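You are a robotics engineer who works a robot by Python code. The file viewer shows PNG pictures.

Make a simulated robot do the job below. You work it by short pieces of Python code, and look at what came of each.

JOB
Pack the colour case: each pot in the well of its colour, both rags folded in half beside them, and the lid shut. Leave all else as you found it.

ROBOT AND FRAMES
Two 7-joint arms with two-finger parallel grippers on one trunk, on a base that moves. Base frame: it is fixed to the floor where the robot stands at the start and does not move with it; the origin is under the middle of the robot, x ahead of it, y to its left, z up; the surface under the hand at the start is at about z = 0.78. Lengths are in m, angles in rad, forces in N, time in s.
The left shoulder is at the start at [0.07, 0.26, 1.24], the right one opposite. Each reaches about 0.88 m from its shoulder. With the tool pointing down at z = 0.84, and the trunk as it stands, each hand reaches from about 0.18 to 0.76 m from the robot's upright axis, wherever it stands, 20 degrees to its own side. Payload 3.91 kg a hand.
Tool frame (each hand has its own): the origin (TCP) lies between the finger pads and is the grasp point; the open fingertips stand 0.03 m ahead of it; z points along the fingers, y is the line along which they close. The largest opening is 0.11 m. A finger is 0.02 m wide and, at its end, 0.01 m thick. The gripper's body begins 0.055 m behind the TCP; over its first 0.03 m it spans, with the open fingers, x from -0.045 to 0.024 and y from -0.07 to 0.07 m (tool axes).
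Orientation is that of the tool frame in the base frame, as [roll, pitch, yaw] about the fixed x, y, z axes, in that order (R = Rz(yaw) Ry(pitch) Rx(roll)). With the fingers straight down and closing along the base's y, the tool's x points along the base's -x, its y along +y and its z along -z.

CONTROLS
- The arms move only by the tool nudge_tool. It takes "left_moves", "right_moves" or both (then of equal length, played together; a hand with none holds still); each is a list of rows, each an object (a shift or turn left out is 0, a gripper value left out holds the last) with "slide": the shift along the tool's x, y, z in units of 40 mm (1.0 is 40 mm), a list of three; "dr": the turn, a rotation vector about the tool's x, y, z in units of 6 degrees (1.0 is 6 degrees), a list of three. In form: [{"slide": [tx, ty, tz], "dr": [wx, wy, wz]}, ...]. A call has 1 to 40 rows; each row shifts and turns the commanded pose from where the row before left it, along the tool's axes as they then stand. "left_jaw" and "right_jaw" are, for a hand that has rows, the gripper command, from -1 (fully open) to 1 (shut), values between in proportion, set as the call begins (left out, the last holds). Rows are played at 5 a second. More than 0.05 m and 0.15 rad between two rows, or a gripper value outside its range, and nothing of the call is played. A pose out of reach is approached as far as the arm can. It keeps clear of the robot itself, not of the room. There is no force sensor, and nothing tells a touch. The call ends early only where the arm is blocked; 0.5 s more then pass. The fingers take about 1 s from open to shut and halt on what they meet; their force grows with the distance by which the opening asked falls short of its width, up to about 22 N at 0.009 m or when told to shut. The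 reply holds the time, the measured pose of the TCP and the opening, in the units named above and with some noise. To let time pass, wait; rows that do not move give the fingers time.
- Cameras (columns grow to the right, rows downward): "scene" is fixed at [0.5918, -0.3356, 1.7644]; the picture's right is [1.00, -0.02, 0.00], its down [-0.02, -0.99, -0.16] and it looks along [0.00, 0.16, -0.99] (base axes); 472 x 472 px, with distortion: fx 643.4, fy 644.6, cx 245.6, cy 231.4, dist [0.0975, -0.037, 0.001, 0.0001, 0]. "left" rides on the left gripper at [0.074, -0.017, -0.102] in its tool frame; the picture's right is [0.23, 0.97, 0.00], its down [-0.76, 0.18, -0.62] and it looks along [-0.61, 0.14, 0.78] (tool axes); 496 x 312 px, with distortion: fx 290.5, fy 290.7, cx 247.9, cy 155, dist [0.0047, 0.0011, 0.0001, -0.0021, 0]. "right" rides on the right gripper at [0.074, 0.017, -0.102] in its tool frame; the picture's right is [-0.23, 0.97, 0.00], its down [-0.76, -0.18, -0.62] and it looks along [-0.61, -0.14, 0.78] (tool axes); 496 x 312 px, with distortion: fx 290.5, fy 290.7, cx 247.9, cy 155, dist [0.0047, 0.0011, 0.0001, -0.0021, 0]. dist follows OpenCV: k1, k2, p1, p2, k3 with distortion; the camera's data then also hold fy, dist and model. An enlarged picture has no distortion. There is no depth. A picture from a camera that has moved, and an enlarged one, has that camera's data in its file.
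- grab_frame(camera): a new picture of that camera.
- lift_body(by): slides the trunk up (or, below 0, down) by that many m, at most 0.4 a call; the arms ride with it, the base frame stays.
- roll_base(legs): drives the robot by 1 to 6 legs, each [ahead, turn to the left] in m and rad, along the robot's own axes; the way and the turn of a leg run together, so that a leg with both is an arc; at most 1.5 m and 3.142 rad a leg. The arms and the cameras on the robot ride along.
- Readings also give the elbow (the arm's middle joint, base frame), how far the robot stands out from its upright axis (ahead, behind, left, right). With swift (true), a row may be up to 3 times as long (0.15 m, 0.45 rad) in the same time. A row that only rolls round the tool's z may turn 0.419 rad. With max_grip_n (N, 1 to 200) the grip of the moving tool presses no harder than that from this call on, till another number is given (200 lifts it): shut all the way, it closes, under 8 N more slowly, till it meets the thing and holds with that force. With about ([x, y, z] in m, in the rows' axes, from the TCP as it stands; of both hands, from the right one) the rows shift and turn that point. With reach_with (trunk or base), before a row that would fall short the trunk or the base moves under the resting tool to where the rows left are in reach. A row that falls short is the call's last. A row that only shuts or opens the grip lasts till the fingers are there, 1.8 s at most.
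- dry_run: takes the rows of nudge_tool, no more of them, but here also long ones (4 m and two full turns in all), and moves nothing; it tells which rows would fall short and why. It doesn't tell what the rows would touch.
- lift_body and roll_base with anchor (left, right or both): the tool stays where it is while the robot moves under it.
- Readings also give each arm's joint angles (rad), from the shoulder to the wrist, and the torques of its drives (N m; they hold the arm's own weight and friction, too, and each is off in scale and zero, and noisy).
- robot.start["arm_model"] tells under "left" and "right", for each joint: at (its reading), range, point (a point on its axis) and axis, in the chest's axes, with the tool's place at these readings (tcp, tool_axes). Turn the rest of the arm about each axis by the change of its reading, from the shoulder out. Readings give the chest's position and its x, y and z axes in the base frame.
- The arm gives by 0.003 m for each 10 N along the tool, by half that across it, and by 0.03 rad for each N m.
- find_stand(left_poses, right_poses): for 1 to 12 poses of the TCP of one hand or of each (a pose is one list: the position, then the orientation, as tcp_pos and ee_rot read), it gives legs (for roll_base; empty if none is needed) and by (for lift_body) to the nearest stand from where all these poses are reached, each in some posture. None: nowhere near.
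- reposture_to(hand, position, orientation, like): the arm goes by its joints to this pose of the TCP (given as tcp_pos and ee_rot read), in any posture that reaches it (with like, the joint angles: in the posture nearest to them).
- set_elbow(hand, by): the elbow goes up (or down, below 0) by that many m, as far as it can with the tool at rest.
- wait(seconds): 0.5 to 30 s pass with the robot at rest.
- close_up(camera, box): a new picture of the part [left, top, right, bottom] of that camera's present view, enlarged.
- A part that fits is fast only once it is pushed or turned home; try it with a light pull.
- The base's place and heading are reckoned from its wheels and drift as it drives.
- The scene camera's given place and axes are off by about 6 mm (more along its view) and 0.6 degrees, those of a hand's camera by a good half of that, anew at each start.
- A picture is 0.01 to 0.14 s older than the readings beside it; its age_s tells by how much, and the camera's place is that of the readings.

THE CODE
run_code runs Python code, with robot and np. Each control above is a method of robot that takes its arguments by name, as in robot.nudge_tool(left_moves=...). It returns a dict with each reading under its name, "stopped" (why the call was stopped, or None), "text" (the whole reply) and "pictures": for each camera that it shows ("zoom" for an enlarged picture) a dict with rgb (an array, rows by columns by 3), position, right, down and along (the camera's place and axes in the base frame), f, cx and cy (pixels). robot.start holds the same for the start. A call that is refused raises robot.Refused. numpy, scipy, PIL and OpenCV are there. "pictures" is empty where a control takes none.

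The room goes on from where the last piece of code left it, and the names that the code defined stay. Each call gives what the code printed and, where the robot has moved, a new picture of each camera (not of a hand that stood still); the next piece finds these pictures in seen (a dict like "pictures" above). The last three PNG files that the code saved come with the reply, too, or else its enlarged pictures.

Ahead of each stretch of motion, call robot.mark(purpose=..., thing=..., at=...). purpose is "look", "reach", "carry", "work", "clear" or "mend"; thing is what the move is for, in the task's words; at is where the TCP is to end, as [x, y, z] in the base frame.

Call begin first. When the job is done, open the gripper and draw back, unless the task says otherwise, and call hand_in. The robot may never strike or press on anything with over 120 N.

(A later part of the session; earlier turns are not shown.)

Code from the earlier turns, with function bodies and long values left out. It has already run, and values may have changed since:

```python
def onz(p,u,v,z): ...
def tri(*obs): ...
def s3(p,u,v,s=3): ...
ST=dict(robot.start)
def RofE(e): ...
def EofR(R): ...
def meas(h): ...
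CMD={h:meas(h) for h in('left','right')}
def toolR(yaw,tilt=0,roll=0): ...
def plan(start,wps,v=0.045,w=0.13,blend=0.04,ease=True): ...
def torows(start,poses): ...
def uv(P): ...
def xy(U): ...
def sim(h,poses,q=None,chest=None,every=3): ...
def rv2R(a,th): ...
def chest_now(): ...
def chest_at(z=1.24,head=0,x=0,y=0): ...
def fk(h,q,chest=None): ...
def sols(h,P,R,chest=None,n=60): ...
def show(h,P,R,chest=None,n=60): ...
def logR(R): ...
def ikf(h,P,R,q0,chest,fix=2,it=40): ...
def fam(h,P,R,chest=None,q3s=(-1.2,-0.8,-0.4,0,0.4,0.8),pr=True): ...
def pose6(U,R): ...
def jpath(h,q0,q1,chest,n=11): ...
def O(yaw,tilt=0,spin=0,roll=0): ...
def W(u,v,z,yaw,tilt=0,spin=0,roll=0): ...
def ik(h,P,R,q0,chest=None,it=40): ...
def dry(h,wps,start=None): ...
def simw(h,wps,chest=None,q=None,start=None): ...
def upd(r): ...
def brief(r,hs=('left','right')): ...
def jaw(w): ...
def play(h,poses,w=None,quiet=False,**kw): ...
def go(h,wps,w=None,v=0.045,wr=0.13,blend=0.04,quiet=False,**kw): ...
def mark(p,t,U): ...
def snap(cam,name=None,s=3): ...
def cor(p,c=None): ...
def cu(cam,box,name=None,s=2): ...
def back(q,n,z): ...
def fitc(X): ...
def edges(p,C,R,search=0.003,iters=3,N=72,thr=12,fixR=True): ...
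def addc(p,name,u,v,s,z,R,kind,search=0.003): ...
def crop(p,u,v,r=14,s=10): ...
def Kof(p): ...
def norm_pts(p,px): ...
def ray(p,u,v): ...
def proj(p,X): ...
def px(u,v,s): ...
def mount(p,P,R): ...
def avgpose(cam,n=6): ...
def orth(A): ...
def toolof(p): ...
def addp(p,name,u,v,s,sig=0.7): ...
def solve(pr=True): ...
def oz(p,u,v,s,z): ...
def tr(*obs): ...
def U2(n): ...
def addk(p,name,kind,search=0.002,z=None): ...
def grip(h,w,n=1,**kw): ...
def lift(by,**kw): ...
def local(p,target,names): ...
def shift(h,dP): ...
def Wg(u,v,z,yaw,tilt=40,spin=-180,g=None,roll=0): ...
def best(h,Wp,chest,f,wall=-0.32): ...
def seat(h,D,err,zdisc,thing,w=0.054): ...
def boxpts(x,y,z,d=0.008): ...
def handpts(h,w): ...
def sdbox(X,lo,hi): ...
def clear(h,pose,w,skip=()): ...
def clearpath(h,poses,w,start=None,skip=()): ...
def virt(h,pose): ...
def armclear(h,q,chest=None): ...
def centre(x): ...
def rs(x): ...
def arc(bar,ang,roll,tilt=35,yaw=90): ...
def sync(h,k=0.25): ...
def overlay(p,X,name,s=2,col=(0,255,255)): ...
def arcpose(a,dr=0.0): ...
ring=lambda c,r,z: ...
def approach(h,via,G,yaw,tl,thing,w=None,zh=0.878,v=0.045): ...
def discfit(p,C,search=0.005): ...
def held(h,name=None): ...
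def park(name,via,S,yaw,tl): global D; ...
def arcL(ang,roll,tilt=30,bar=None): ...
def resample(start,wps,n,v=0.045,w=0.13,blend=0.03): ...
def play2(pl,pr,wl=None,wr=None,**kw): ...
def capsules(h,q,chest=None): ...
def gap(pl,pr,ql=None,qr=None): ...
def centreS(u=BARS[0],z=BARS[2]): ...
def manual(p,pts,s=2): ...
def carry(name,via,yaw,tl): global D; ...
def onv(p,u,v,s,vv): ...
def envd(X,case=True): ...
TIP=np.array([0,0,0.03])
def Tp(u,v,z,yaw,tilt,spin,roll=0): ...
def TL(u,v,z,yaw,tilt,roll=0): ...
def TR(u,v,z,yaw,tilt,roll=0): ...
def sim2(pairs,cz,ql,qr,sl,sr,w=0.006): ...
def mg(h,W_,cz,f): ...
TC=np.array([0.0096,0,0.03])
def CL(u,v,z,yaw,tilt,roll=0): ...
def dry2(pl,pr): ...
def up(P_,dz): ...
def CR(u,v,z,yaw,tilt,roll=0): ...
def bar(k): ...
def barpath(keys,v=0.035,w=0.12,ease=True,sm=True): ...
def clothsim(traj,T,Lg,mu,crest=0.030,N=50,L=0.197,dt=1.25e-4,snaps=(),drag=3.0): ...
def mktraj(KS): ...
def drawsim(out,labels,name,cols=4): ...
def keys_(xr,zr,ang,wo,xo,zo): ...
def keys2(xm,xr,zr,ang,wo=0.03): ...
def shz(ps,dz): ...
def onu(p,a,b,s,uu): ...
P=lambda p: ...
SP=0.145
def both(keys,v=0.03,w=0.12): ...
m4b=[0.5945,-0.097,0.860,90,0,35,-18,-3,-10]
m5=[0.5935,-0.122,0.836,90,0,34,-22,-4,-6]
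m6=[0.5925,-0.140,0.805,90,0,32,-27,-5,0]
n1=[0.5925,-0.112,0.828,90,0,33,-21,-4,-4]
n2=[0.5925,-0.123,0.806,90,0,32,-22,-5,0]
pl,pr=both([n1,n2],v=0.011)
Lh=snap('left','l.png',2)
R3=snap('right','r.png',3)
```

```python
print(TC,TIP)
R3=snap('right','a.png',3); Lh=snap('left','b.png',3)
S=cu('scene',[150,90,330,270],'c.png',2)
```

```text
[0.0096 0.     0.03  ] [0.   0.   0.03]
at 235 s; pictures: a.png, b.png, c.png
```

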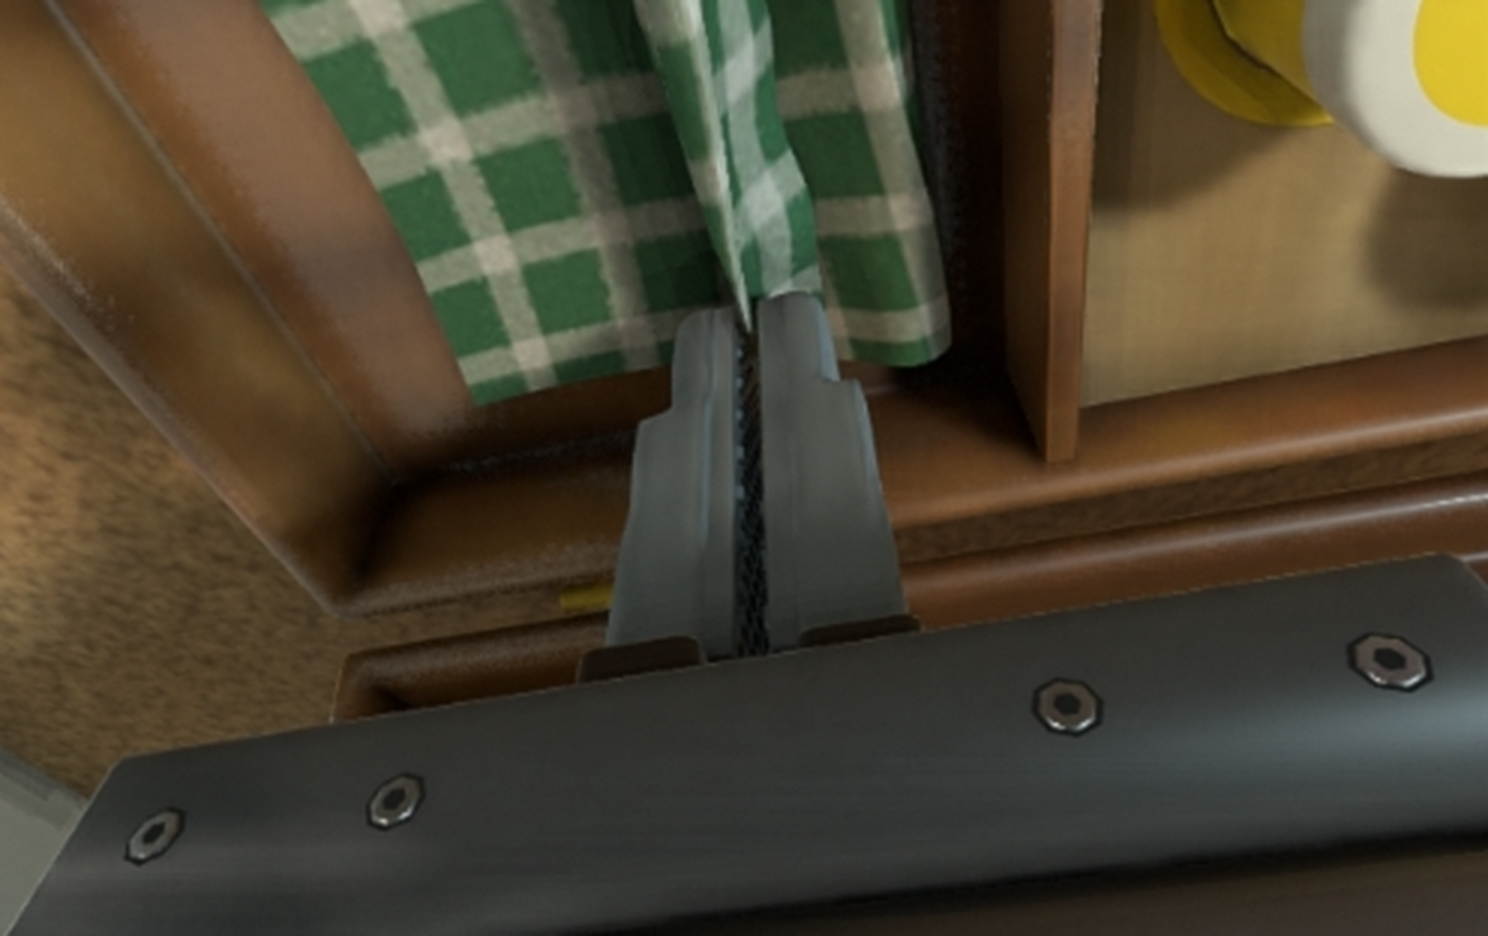

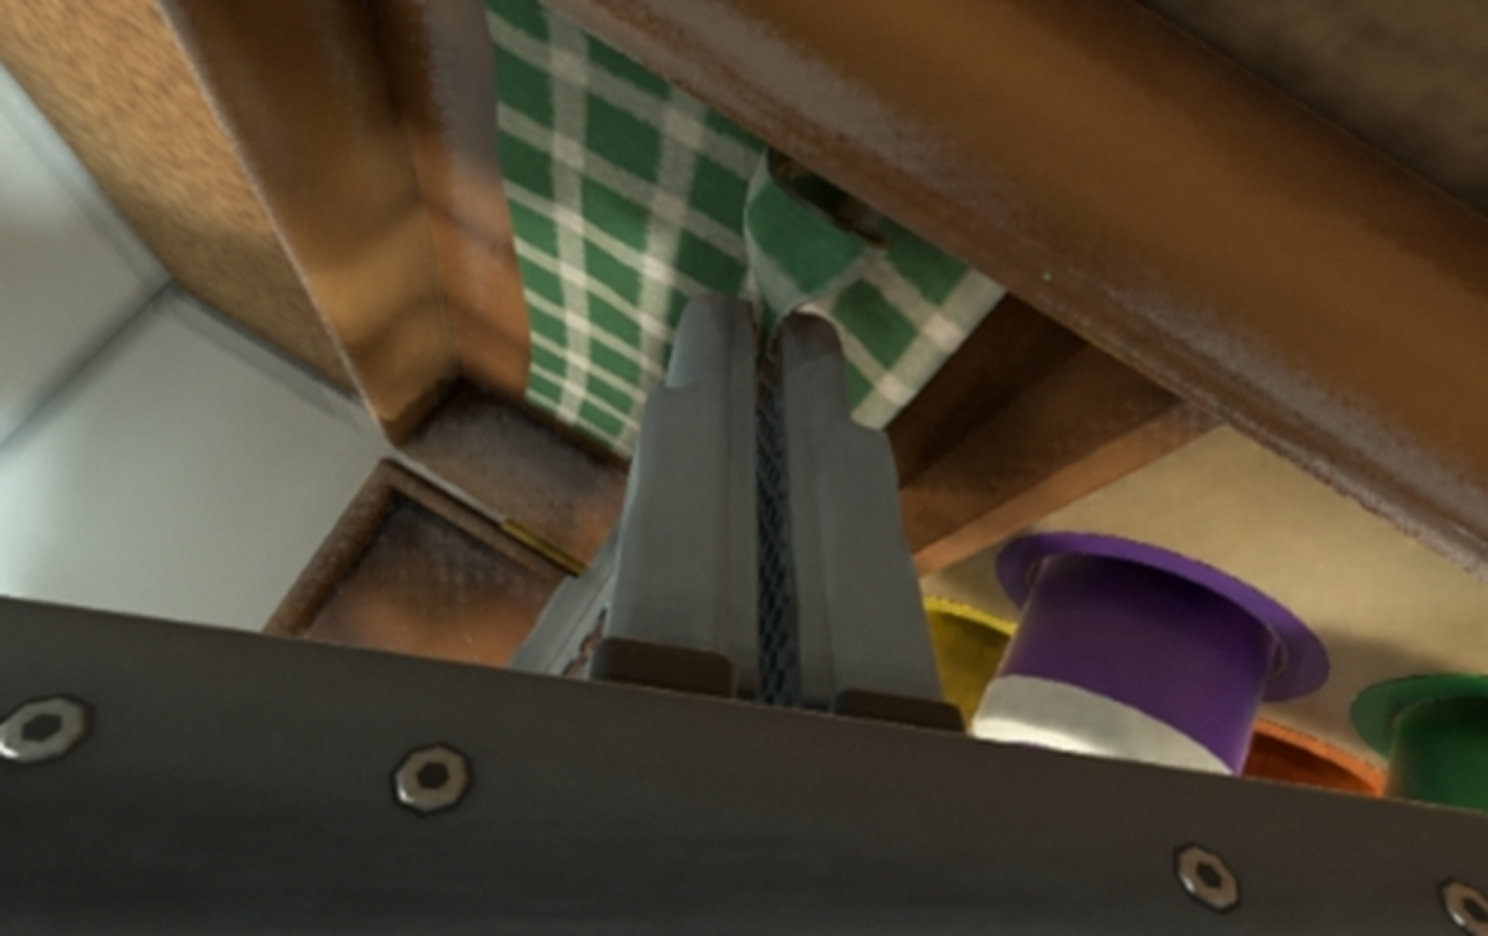

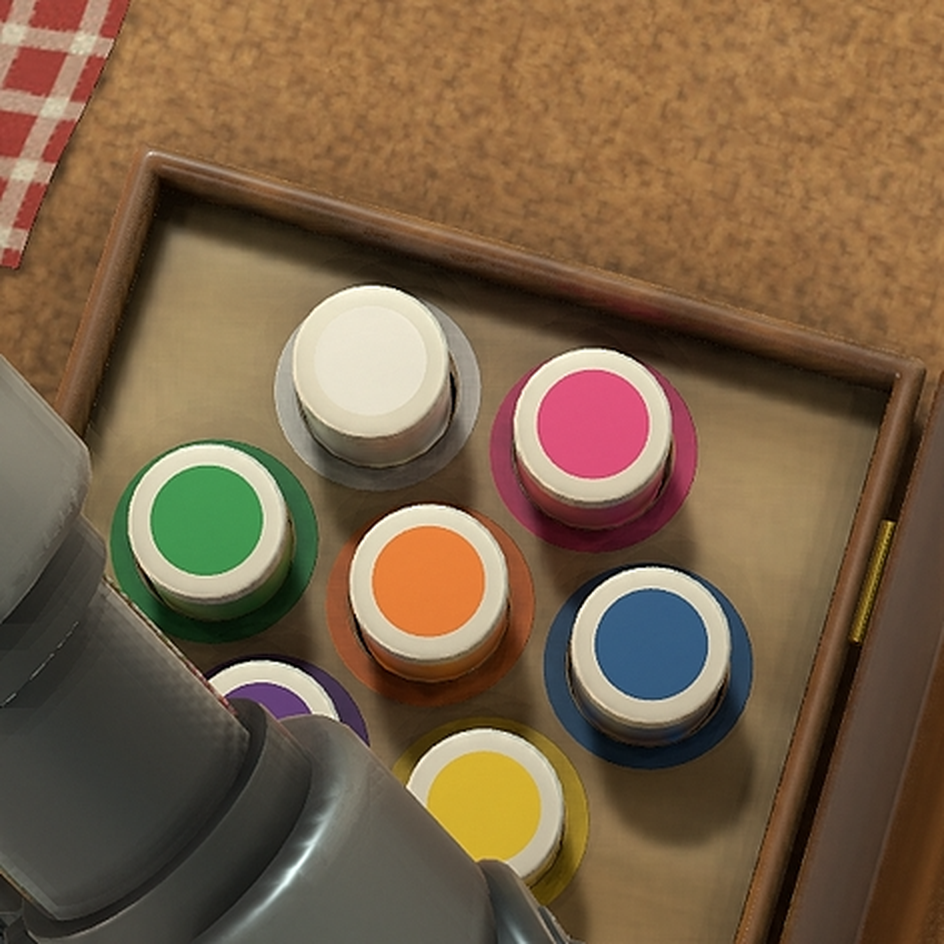

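```python
for z in (0.787,0.790,0.793,0.796):
    print(z,'apex',oz(R3,948,340,3,z),oz(R3,908,20,3,z),'free',oz(R3,477,405,3,z),oz(R3,265,5,3,z))
    print('   L apex',oz(Lh,885,425,3,z),oz(Lh,1005,292,3,z),'free',oz(Lh,527,395,3,z),oz(Lh,490,5,3,z))
for h in CMD: print(h,np.round(uv(CMD[h][0]),4),np.round(uv(meas(h)[0]),4),ST[h+'_opening'] if h+'_opening' in ST else '')
print([k for k in ST])
```

```text
0.787 apex [ 0.6888 -0.0864  0.787 ] [ 0.6261 -0.0884  0.787 ] free [ 0.6814 -0.1861  0.787 ] [ 0.6015 -0.1833  0.787 ]
   L apex [ 0.5696 -0.0894  0.787 ] [ 0.512  -0.0903  0.787 ] free [ 0.6809 -0.1862  0.787 ] [ 0.5176 -0.1865  0.787 ]
0.79 apex [ 0.6865 -0.0868  0.79  ] [ 0.6251 -0.0888  0.79  ] free [ 0.6793 -0.1844  0.79  ] [ 0.601  -0.1817  0.79  ]
   L apex [ 0.5642 -0.0902  0.79  ] [ 0.5085 -0.091   0.79  ] free [ 0.6719 -0.1838  0.79  ] [ 0.5139 -0.1841  0.79  ]
0.793 apex [ 0.6842 -0.0873  0.793 ] [ 0.6241 -0.0892  0.793 ] free [ 0.6771 -0.1828  0.793 ] [ 0.6006 -0.1802  0.793 ]
   L apex [ 0.5588 -0.0909  0.793 ] [ 0.5049 -0.0917  0.793 ] free [ 0.6629 -0.1814  0.793 ] [ 0.5101 -0.1817  0.793 ]
0.796 apex [ 0.6819 -0.0877  0.796 ] [ 0.6231 -0.0896  0.796 ] free [ 0.675  -0.1812  0.796 ] [ 0.6001 -0.1786  0.796 ]
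   L apex [ 0.5533 -0.0916  0.796 ] [ 0.5013 -0.0924  0.796 ] free [ 0.6539 -0.1791  0.796 ] [ 0.5063 -0.1793  0.796 ]
left [ 0.5122 -0.1116  0.8333] [ 0.5124 -0.1103  0.8337] 
right [ 0.6624 -0.123   0.8369] [ 0.6634 -0.1241  0.8359] 
['stopped', 'text', 'time', 'left_tcp_pos', 'left_ee_rot', 'left_grip_width', 'left_joint angles', 'left_joint torques', 'left_elbow', 'right_tcp_pos', 'right_ee_rot', 'right_grip_width', 'right_joint angles', 'right_joint torques', 'right_elbow', 'trunk travel left (down, up)', 'robot x, y, heading', 'stands out', 'chest position', 'chest axes', 'pictures', 'arm_model', "right joints allow a turn about the tool's z of", "left joints allow a turn about the tool's z of"]
at 235 s; pictures: none, as the robot has not moved
```

```python
print(SP)
k0=[0.5925,-0.123,0.806,90,0,32,-22,-5,0]
keys=[[0.5925,-0.138,0.803,90,0,33,-26,-5,0],[0.5925,-0.165,0.802,90,0,34,-33,-5,0]]
pl,pr=both(keys,v=0.012)
print(len(pl),dry2(pl,pr))
print(clearpath('left',pl,0.012)); print(clearpath('right',pr,0.012)); print(gap(pl,pr))
```

```text
0.145
5 every row is in reach
{'lid': (169, 'tip', 0), 'back': (303, 'tip', 0), 'right': (218, 'body', 4), 'table': (8, 'tip', 4), 'case': (2, 'body', 4), 'pots': (24, 'body', 3), 'shelf': (199, 'body', 4)}
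{'lid': (17, 'body', 3), 'back': (129, 'wrist', 0), 'right': (170, 'wrist', 4), 'table': (19, 'tip', 3), 'case': (19, 'tip', 0), 'pots': (51, 'body', 0), 'shelf': (243, 'wrist', 4)}
(array([0.03, 0.03, 0.03, 0.04, 0.04]), array([ 0.9787, -0.3336, -1.769 ,  1.1261, -0.3691, -0.6686,  2.3384]), array([ 1.5035, -0.2602,  2.1094,  1.3453,  0.9542, -0.0091, -2.3851]))
at 235 s; pictures: scene
```

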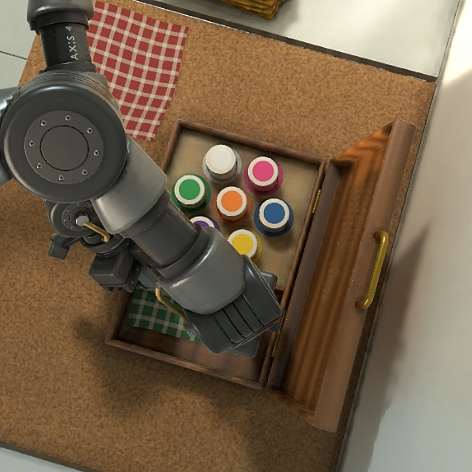

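```python
for lt in (28,32,36):
  for lr in (-24,-28,-32):
    for lo in (0,):
        a,b=bar([0.5925,-0.160,0.802,90,lo,lt,lr,-5,0])
        c=clear('left',a,0.012); g=gap([a],[b])
        print(lt,lr,c['case'],c['pots'],g[0],dry2([a],[b])[:60])
```

```text
28 -24 (16, 'body') (33, 'body') [0.02] left hand would fall short: row 1 (row 1: the arm would meet
28 -28 (10, 'body') (26, 'body') [0.02] left hand would fall short: row 1 (row 1: the arm would meet
28 -32 (4, 'body') (18, 'body') [0.03] every row is in reach
32 -24 (14, 'body') (36, 'body') [0.03] left hand would fall short: row 1 (row 1: the arm would meet
32 -28 (9, 'body') (29, 'body') [0.03] left hand would fall short: row 1 (row 1: the arm would meet
32 -32 (4, 'body') (22, 'body') [0.03] every row is in reach
36 -24 (12, 'finger') (39, 'body') [0.03] left hand would fall short: row 1 (row 1: the arm would meet
36 -28 (8, 'body') (33, 'body') [0.04] left hand would fall short: row 1 (row 1: the arm would meet
36 -32 (4, 'body') (26, 'body') [0.04] every row is in reach
at 235 s; pictures: scene
```

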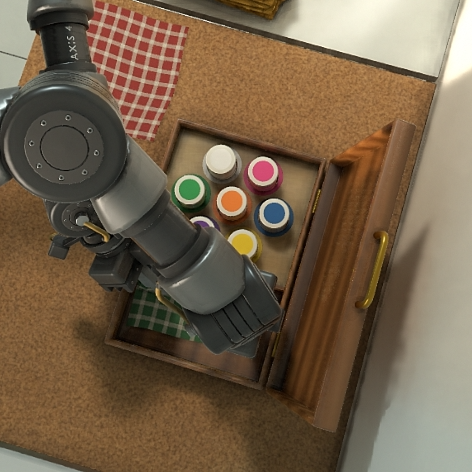

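```python
keys=[[0.5925,-0.139,0.8035,90,0,32,-26.5,-5,0],[0.5925,-0.156,0.803,90,0,32,-31,-5,0]]
pl,pr=both(keys,v=0.007)
print(len(pl),dry2(pl,pr)); print(clearpath('left',pl,0.010)['case'],clearpath('right',pr,0.010)['case'])
assert clearpath('left',pl,0.010)['case'][0]>=4
mark('work','green rag',[0.59,-0.156,0.835])
play2(pl,pr,0.010,0.010)
R3=snap('right','a.png',2); Lh=snap('left','b.png',2)
```

```text
6 every row is in reach
(6, 'body', 5) (19, 'tip', 0)
stopped: None t 236.6 chest [0.0002, -0.0003, 1.261]
left uv [ 0.5108 -0.14    0.8296] dP(mm) [-1.4  0.3  1.4] dR(deg) [ 0.06  0.29 -0.  ] w 0.0103 
   q [1.0, -0.326, -1.735, 1.138, -0.469, -0.663, 2.367] elbow [0.309 0.213 1.067] tq [16.17, -9.1, 7.87, 2.98, 1.4, 0.45, 0.09]
right uv [ 0.6616 -0.1572  0.8328] dP(mm) [-0.8 -1.2 -1.1] dR(deg) [-0.09  0.07  0.04] w 0.0101 
   q [1.513, -0.267, 2.131, 1.339, 0.935, 0.009, -2.377] elbow [ 0.477 -0.045  1.225] tq [26.09, -0.5, -5.58, -2.38, -0.15, -0.03, 0.02]
at 237 s; pictures: scene, right, left, a.png, b.png
```

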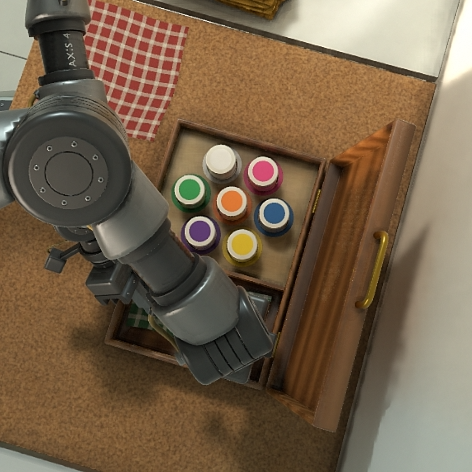

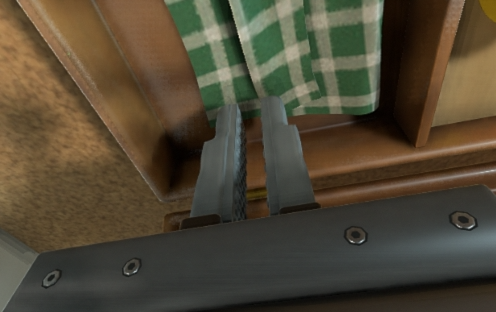

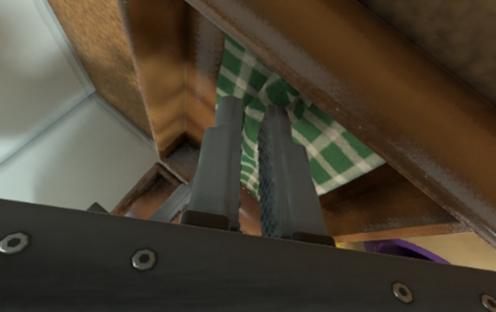

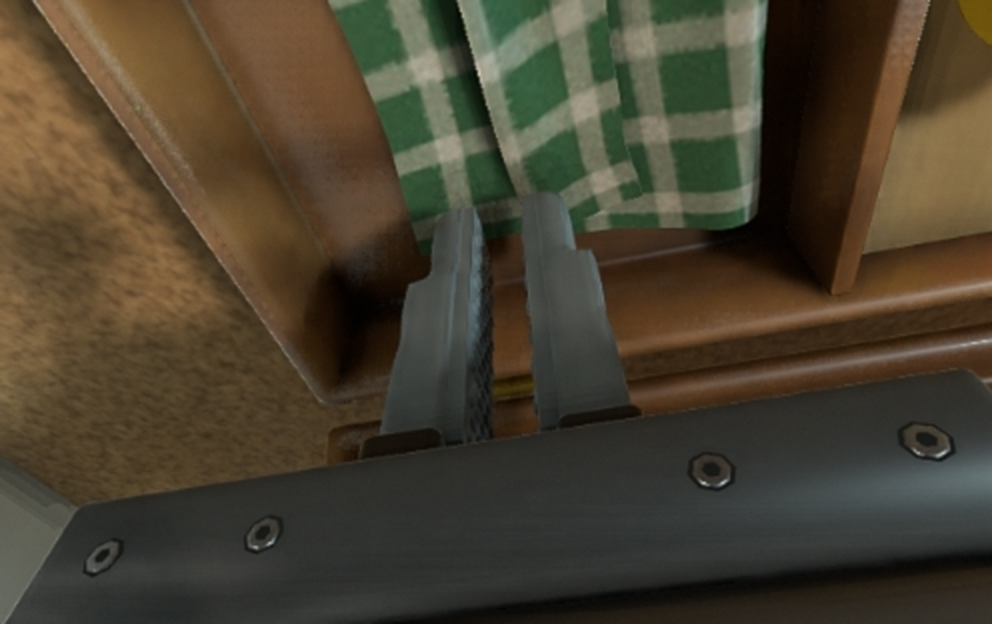

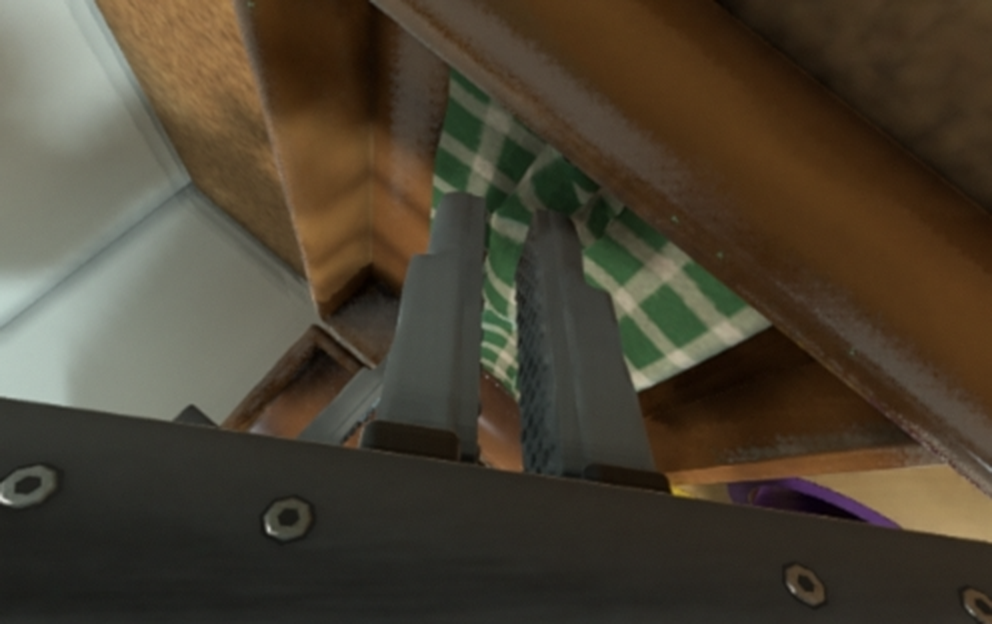

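```python
Rz=cu('right',[180,0,390,140],'a.png',2); Lz=cu('left',[200,30,350,150],'b.png',2)
for z in (0.79,0.794,0.798):
    print(z,'crease',oz(R3,515,195,2,z),oz(R3,462,5,2,z),'hem edge',oz(R3,640,192,2,z),oz(R3,607,5,2,z),'apex',oz(R3,755,215,2,z),'free',oz(R3,418,250,2,z))
```

```text
0.79 crease [ 0.6639 -0.1515  0.79  ] [ 0.6139 -0.1529  0.79  ] hem edge [ 0.6713 -0.1176  0.79  ] [ 0.6213 -0.1218  0.79  ] apex [ 0.6871 -0.0856  0.79  ] free [ 0.6755 -0.1835  0.79  ]
0.794 crease [ 0.6614 -0.1512  0.794 ] [ 0.6128 -0.1525  0.794 ] hem edge [ 0.6686 -0.1182  0.794 ] [ 0.62   -0.1224  0.794 ] apex [ 0.6839 -0.0872  0.794 ] free [ 0.6727 -0.1822  0.794 ]
0.798 crease [ 0.6588 -0.1509  0.798 ] [ 0.6117 -0.1522  0.798 ] hem edge [ 0.6658 -0.1189  0.798 ] [ 0.6187 -0.1229  0.798 ] apex [ 0.6807 -0.0887  0.798 ] free [ 0.6698 -0.181   0.798 ]
at 237 s; pictures: a.png, b.png
```

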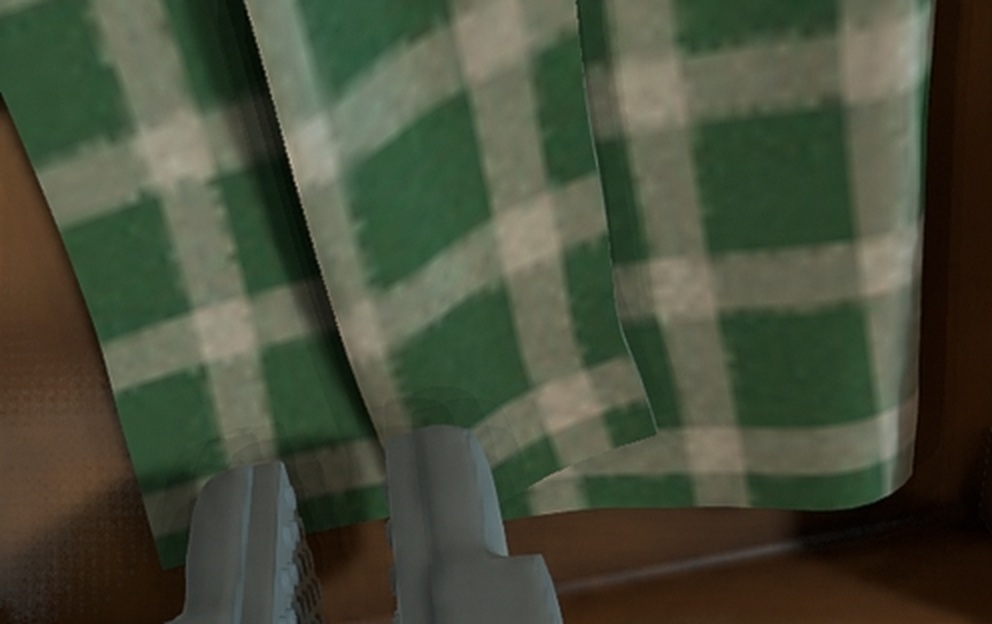

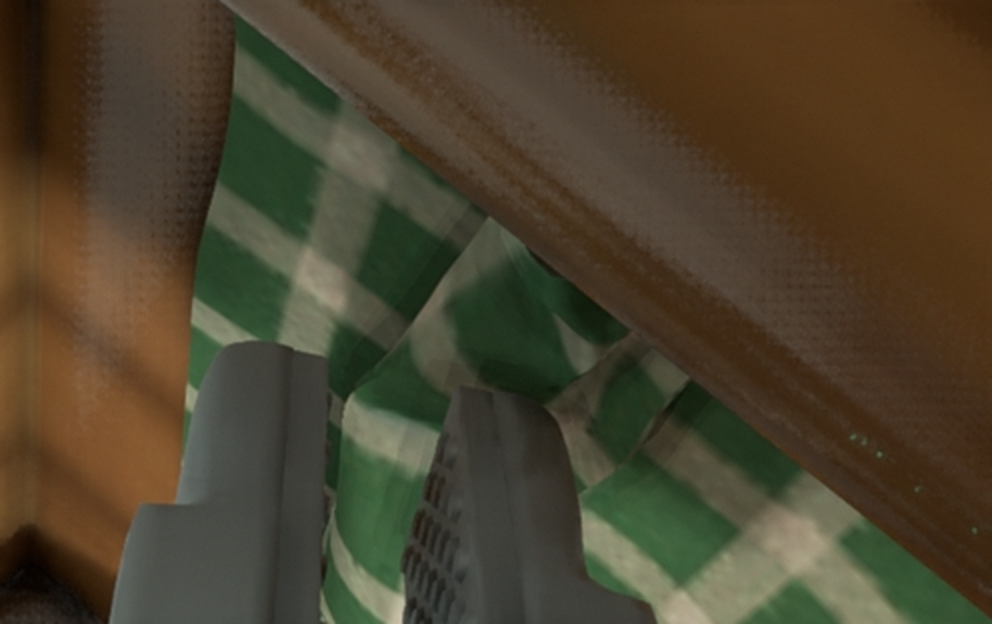

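```python
wl=[CL(0.517,-0.152,0.835,0,33,-30),CL(0.485,-0.11,0.88,-12,40,-22),CL(0.38,0.05,0.87,-60,30,-8)]
pl=plan(CMD['left'],wl,v=0.035,w=0.12)
n=len(pl)
wr=[TR(0.663,-0.15,0.818,180,-5,0),TR(0.657,-0.107,0.818,180,-5,-2),TR(0.657,-0.107,0.803,180,-5,-2)]
pr=resample(CMD['right'],wr,n-3,0.03,0.12)
pr=[CMD['right']]*3+pr
print(n,dry2(pl,pr)); print(clearpath('left',pl,0.01)); print(clearpath('right',pr,0.01)); print(gap(pl,pr))
```

```text
12 every row is in reach
{'lid': (170, 'tip', 0), 'back': (304, 'tip', 0), 'right': (225, 'body', 0), 'table': (18, 'tip', 0), 'case': (13, 'body', 0), 'pots': (30, 'body', 0), 'shelf': (197, 'body', 1)}
{'lid': (18, 'body', 0), 'back': (129, 'wrist', 0), 'right': (179, 'wrist', 0), 'table': (19, 'tip', 11), 'case': (12, 'tip', 10), 'pots': (38, 'finger', 10), 'shelf': (249, 'wrist', 0)}
(array([0.03, 0.04, 0.04, 0.05, 0.07, 0.09, 0.1 , 0.11, 0.12, 0.13, 0.14,
       0.14]), array([ 1.3599,  0.1926, -1.8112,  1.9649, -0.8218, -0.3474,  1.8409]), array([ 1.5281, -0.341 ,  2.167 ,  1.348 ,  0.9239,  0.0028, -2.3122]))
at 237 s; pictures: scene
```

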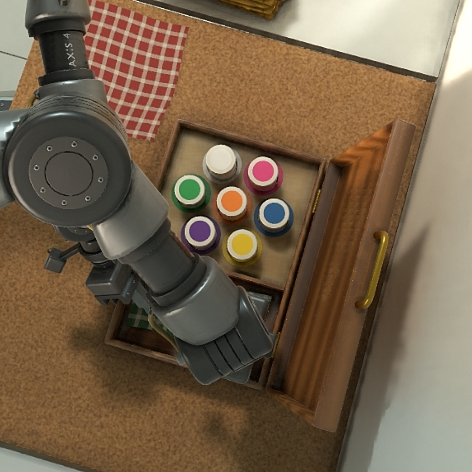

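```python
mark('mend','green rag',[0.657,-0.107,0.833])
Rprev=R3
play2(pl,pr,None,0.0)
R3=snap('right','a.png',3)
S=cu('scene',[100,250,290,400],'c.png',2)
```

```text
stopped: None t 239.5 chest [-0.0006, 0.0004, 1.2628]
left uv [0.3805 0.0581 0.9027] dP(mm) [0.2 0.2 2.2] dR(deg) [-0.17  0.05 -0.09] w 0.0103 
   q [1.354, 0.197, -1.803, 1.965, -0.829, -0.346, 1.836] elbow [0.324 0.422 1.176] tq [17.8, -0.05, 8.62, 2.14, 1.11, 0.3, 0.19]
right uv [ 0.6551 -0.1078  0.8331] dP(mm) [0.7 0.3 0.2] dR(deg) [-0.02  0.36  0.05] w 0.0 
   q [1.518, -0.34, 2.155, 1.332, 0.932, 0.007, -2.3] elbow [ 0.463 -0.019  1.228] tq [26.21, -0.44, -5.04, -1.89, -0.11, -0.2, 0.0]
at 240 s; pictures: scene, right, left, a.png, c.png
```

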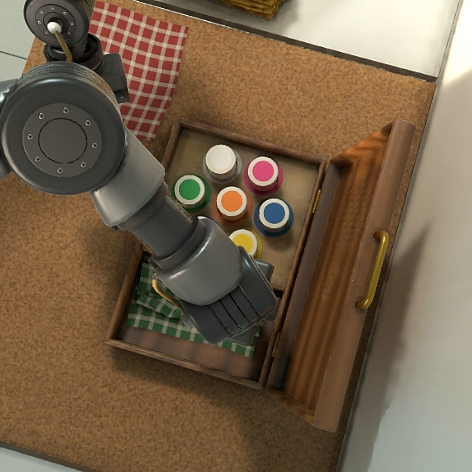

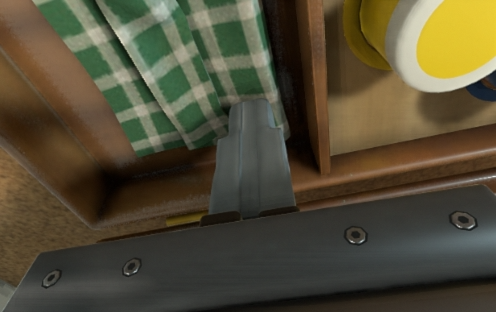

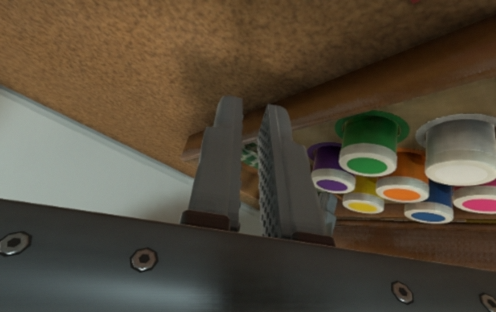

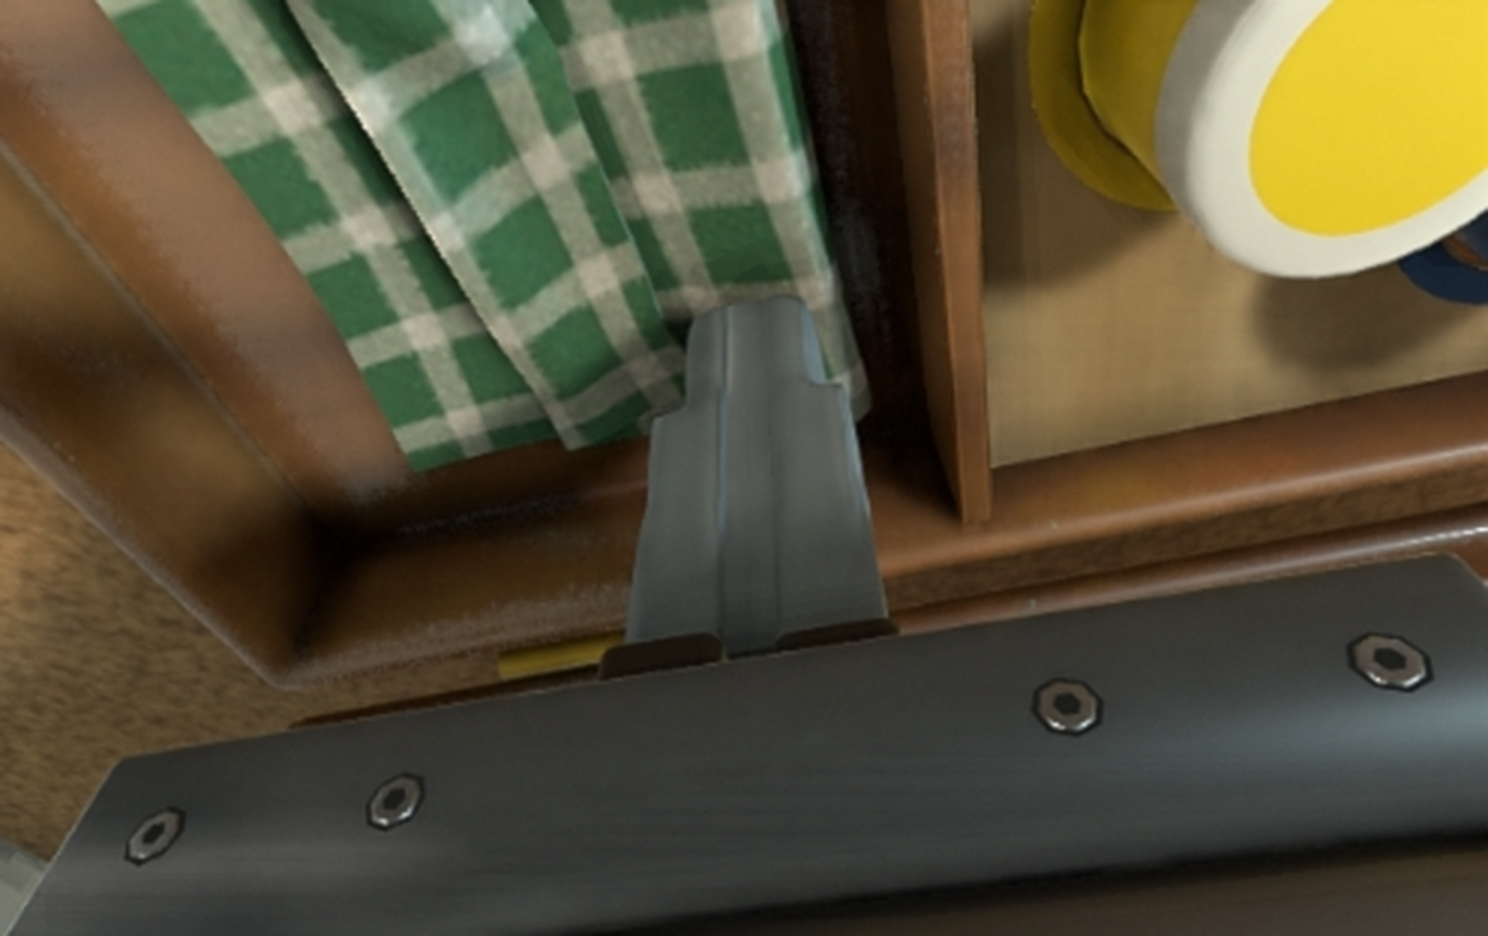

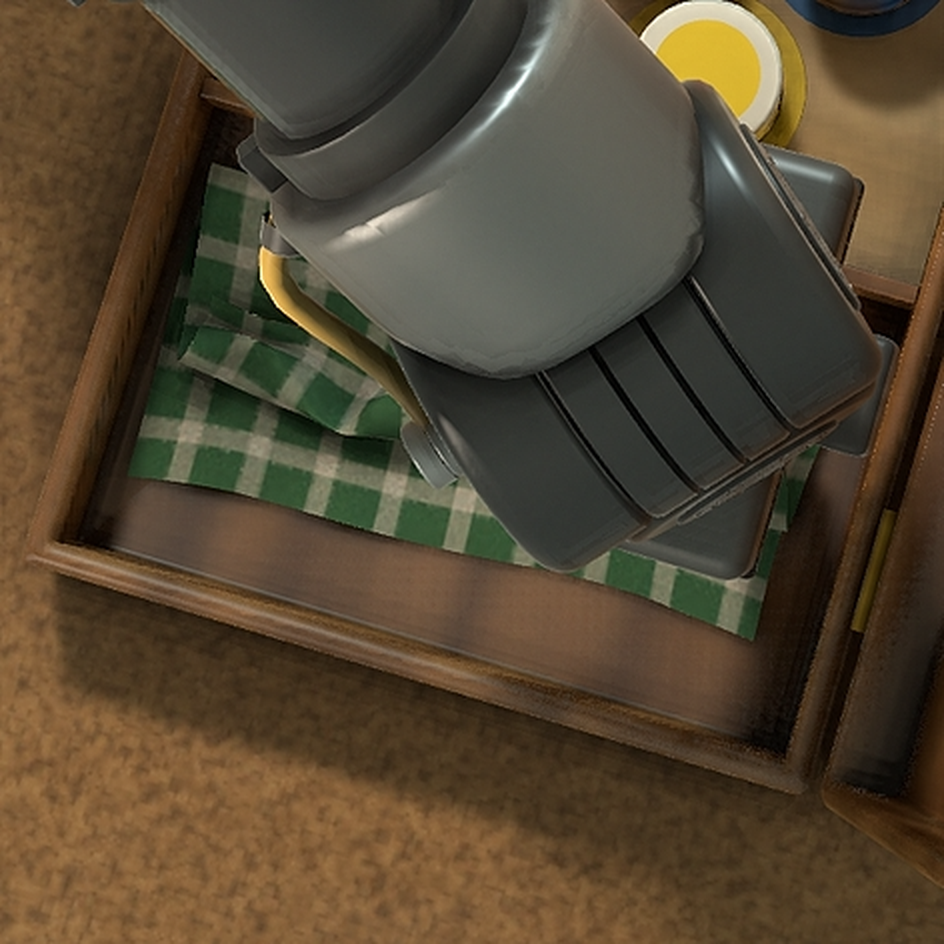

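```python
print('hem cross2',tr((Rz,530,235,2),(R3,600,278,3)))
print('hem cross3',tr((Rz,490,35,2),(R3,551,165,3)))
print('hem edge2',tr((Rz,602,205,2),(R3,640,262,3)))
print('crease',tr((Rz,312,150,2),(R3,455,232,3)))
print('top layer',tr((Rz,648,92,2),(R3,650,195,3)))
print('bottom',tr((Rz,178,160,2),(R3,365,253,3)),tr((Rz,222,335,2),(R3,427,343,3)))
print('corner',tr((Rz,162,568,2),(R3,414,472,3)))
print('near: crease',oz(S,180,358,2,0.797),oz(S,345,433,2,0.797),'edge',oz(S,185,325,2,0.797),oz(S,270,335,2,0.795),'corners',oz(S,212,165,2,0.79),oz(S,130,475,2,0.787),oz(S,754,638,2,0.787))
```

```text
hem cross2 (array([ 0.6404, -0.1298,  0.7955]), [0.0001, 0.0001])
hem cross3 (array([ 0.6204, -0.1309,  0.7935]), [0.0001, 0.0001])
hem edge2 (array([ 0.6387, -0.1221,  0.7964]), [0.0002, 0.0002])
crease (array([ 0.6271, -0.1504,  0.7935]), [0.0002, 0.0002])
top layer (array([ 0.6279, -0.1168,  0.7967]), [0.0002, 0.0002])
bottom (array([ 0.6231, -0.1627,  0.8004]), [0.0009, 0.0009]) (array([ 0.646 , -0.1654,  0.7925]), [0.0007, 0.0007])
corner (array([ 0.6755, -0.1826,  0.7926]), [0.0, 0.0])
near: crease [ 0.4882 -0.1526  0.797 ] [ 0.5426 -0.1602  0.797 ] edge [ 0.4867 -0.1427  0.797 ] [ 0.5119 -0.1385  0.795 ] corners [ 0.4786 -0.0939  0.79  ] [ 0.4824 -0.1906  0.787 ] [ 0.6774 -0.1846  0.787 ]
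at 240 s; pictures: none, as the robot has not moved
```

```python
def AN(u,v,z,w,roll,tilt=-3,yaw=180):
    "pose with the +v fingertip (anchor) at u,v,z for opening w"
    return Wg(u,v,z,yaw,tilt,-180,np.array([0,w/2+0.005,0.03]),roll)
def spread(A,w0,w1,r0,r1,tilt=-3,yaw=180,pre=0):
    n=max(1,int(round((w1-w0)/0.02)))
    ps=[CMD['right']]*pre+[AN(*A,w0+(w1-w0)*s,r0+(r1-r0)*s,tilt,yaw) for s in np.linspace(0,1,n+1)[1:]]
    return play('right',ps,w1)
A=(0.656,-0.102,0.7875)
print(np.round(uv(AN(*A,0,-2,-1)[0]),4))
go('right',[AN(*A,0,-2,-1)],v=0.008)
spread(A,0,0.016,-2,-2,-1)
R3=snap('right','a.png',3)
```

```text
[ 0.6555 -0.108   0.8173]
stopped: None t 240.6 chest [-0.0007, 0.0015, 1.2616]
right uv [ 0.6562 -0.1093  0.8176] dP(mm) [ 0.8 -1.3  0.3] dR(deg) [-0.02 -0.26 -0.15] w 0.0 
   q [1.485, -0.284, 2.169, 1.218, 0.96, 0.084, -2.26] elbow [ 0.472 -0.037  1.213] tq [23.89, -0.08, -4.15, -1.94, 0.11, 0.03, 0.03]
stopped: None t 241.4 chest [-0.0003, 0.0016, 1.2615]
right uv [ 0.658  -0.1158  0.8184] dP(mm) [2.5 0.2 1.4] dR(deg) [-0.19  0.14 -0.15] w 0.0157 
   q [1.484, -0.272, 2.162, 1.215, 0.97, 0.087, -2.269] elbow [ 0.474 -0.045  1.214] tq [24.02, -0.42, -4.43, -1.84, -0.18, 0.16, 0.03]
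at 241 s; pictures: scene, right, a.png
```

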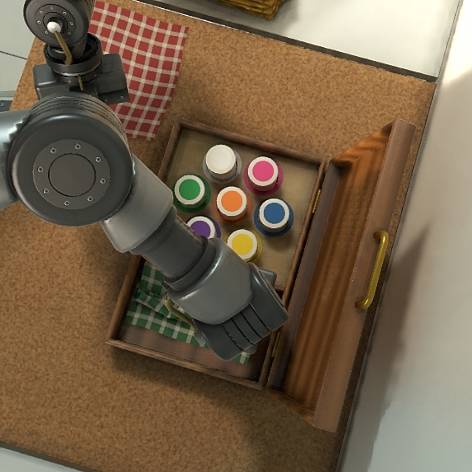

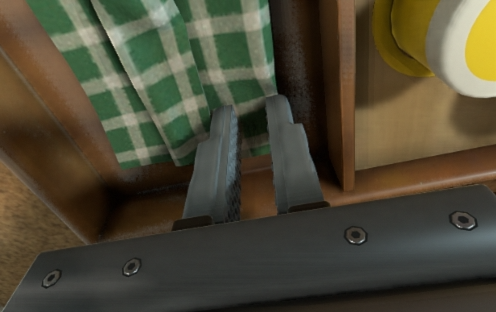

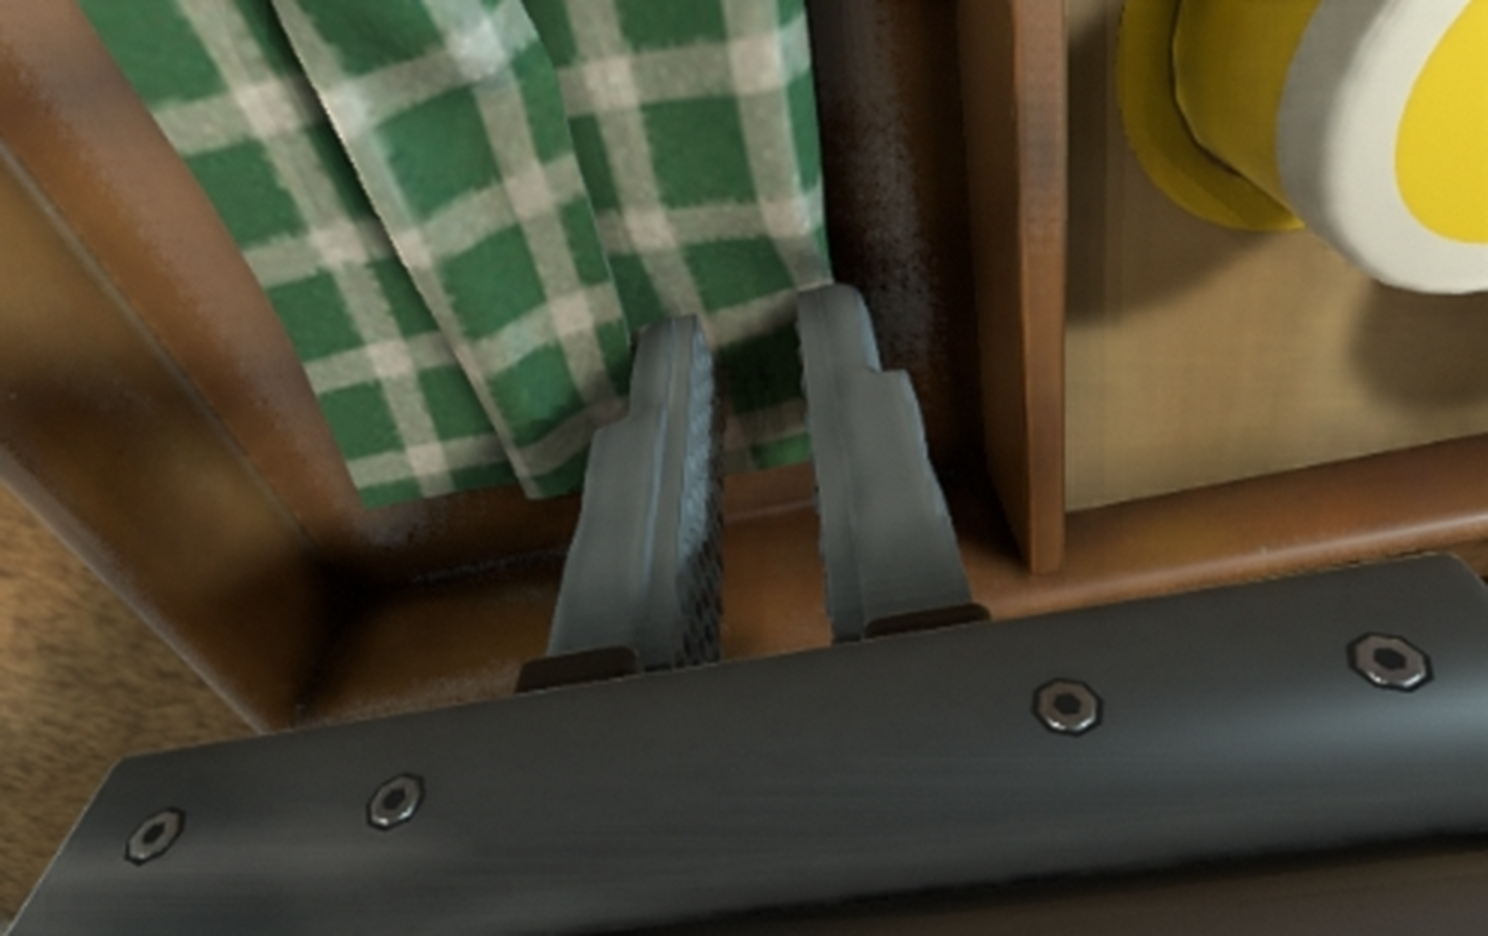

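```python
z=0.79
print('free',oz(R3,362,510,3,z),oz(R3,80,5,3,z),'crease',oz(R3,528,497,3,z),oz(R3,275,5,3,z),'hem edge',oz(R3,622,300,3,z),oz(R3,560,75,3,z),'apex',oz(R3,830,270,3,z),oz(R3,808,5,3,z))
m=meas('right'); print(np.round(uv(m[1][:,1]),4),np.round(uv(m[1][:,0]),4)); P_,R_=toolof(R3); print(np.round(uv(R_[:,1]),4))
Rz=cu('right',[170,60,330,170],'a.png',2)
S=cu('scene',[100,250,290,400],'c.png',2)
```

```text
free [ 0.6733 -0.1966  0.79  ] [ 0.5844 -0.1879  0.79  ] crease [ 0.6786 -0.1646  0.79  ] [ 0.5901 -0.1638  0.79  ] hem edge [ 0.6424 -0.1336  0.79  ] [ 0.607  -0.1309  0.79  ] apex [ 0.6456 -0.0993  0.79  ] [ 0.6065 -0.0956  0.79  ]
[0.0027 0.9995 0.0316] [-0.9999  0.0032 -0.015 ]
[0.0012 0.9995 0.0319]
at 241 s; pictures: a.png, c.png
```

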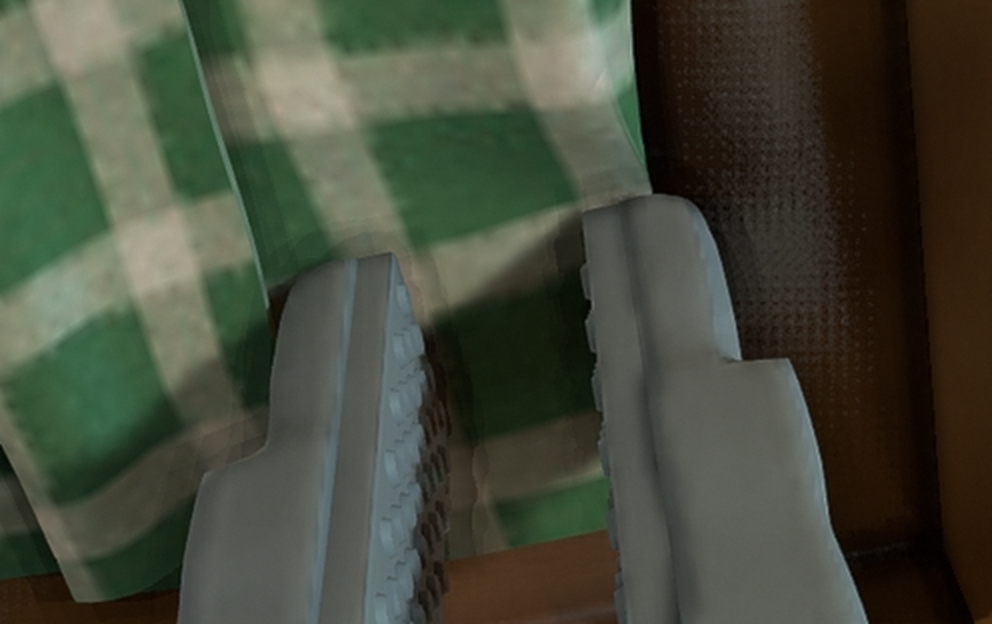

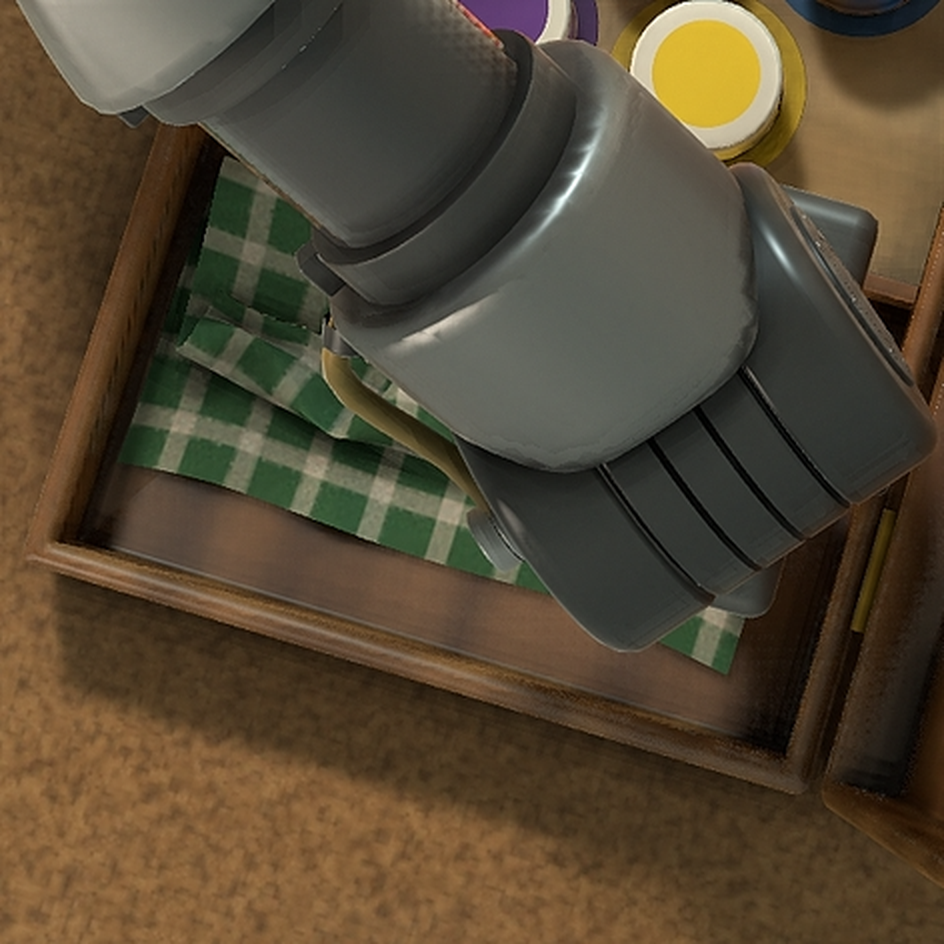

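```python
p1=AN(0.656,-0.103,0.7872,0.016,2,-1); p2=AN(0.656,-0.095,0.7872,0.034,2.5,-1)
print(np.round(uv(p1[0]),4),np.round(uv(p1[1][:,1]),3),np.round(uv(p2[0]),4),dry('right',[p1,p2]),clear('right',p2,0.034))
play('right',[p1])
play('right',[p2],0.034)
R3=snap('right','a.png',3)
```

```text
[ 0.6555 -0.1149  0.8176] [ 0.     0.999 -0.035] [ 0.6555 -0.1157  0.8181] every row is in reach {'lid': (16, 'body'), 'back': (123, 'wrist'), 'right': (226, 'body'), 'table': (4, 'tip'), 'case': (4, 'finger'), 'pots': (30, 'body'), 'shelf': (284, 'wrist')}
stopped: None t 242.0 chest [-0.0002, 0.0018, 1.2614]
right uv [ 0.6582 -0.1152  0.8183] dP(mm) [ 2.7 -0.3  0.7] dR(deg) [-0.1   0.14 -0.22] w 0.0162 
   q [1.475, -0.302, 2.143, 1.201, 0.941, 0.14, -2.229] elbow [ 0.468 -0.037  1.212] tq [24.9, -0.63, -4.99, -2.49, -0.28, 0.05, 0.07]
stopped: None t 242.8 chest [-0.0003, 0.0011, 1.2615]
right uv [ 0.6578 -0.1162  0.8185] dP(mm) [ 2.3 -0.5  0.4] dR(deg) [ 0.23  0.2  -0.22] w 0.0338 
   q [1.477, -0.302, 2.142, 1.206, 0.942, 0.138, -2.232] elbow [ 0.468 -0.037  1.212] tq [25.41, -0.72, -4.38, -2.37, 0.01, -0.1, 0.02]
at 243 s; pictures: scene, right, a.png
```

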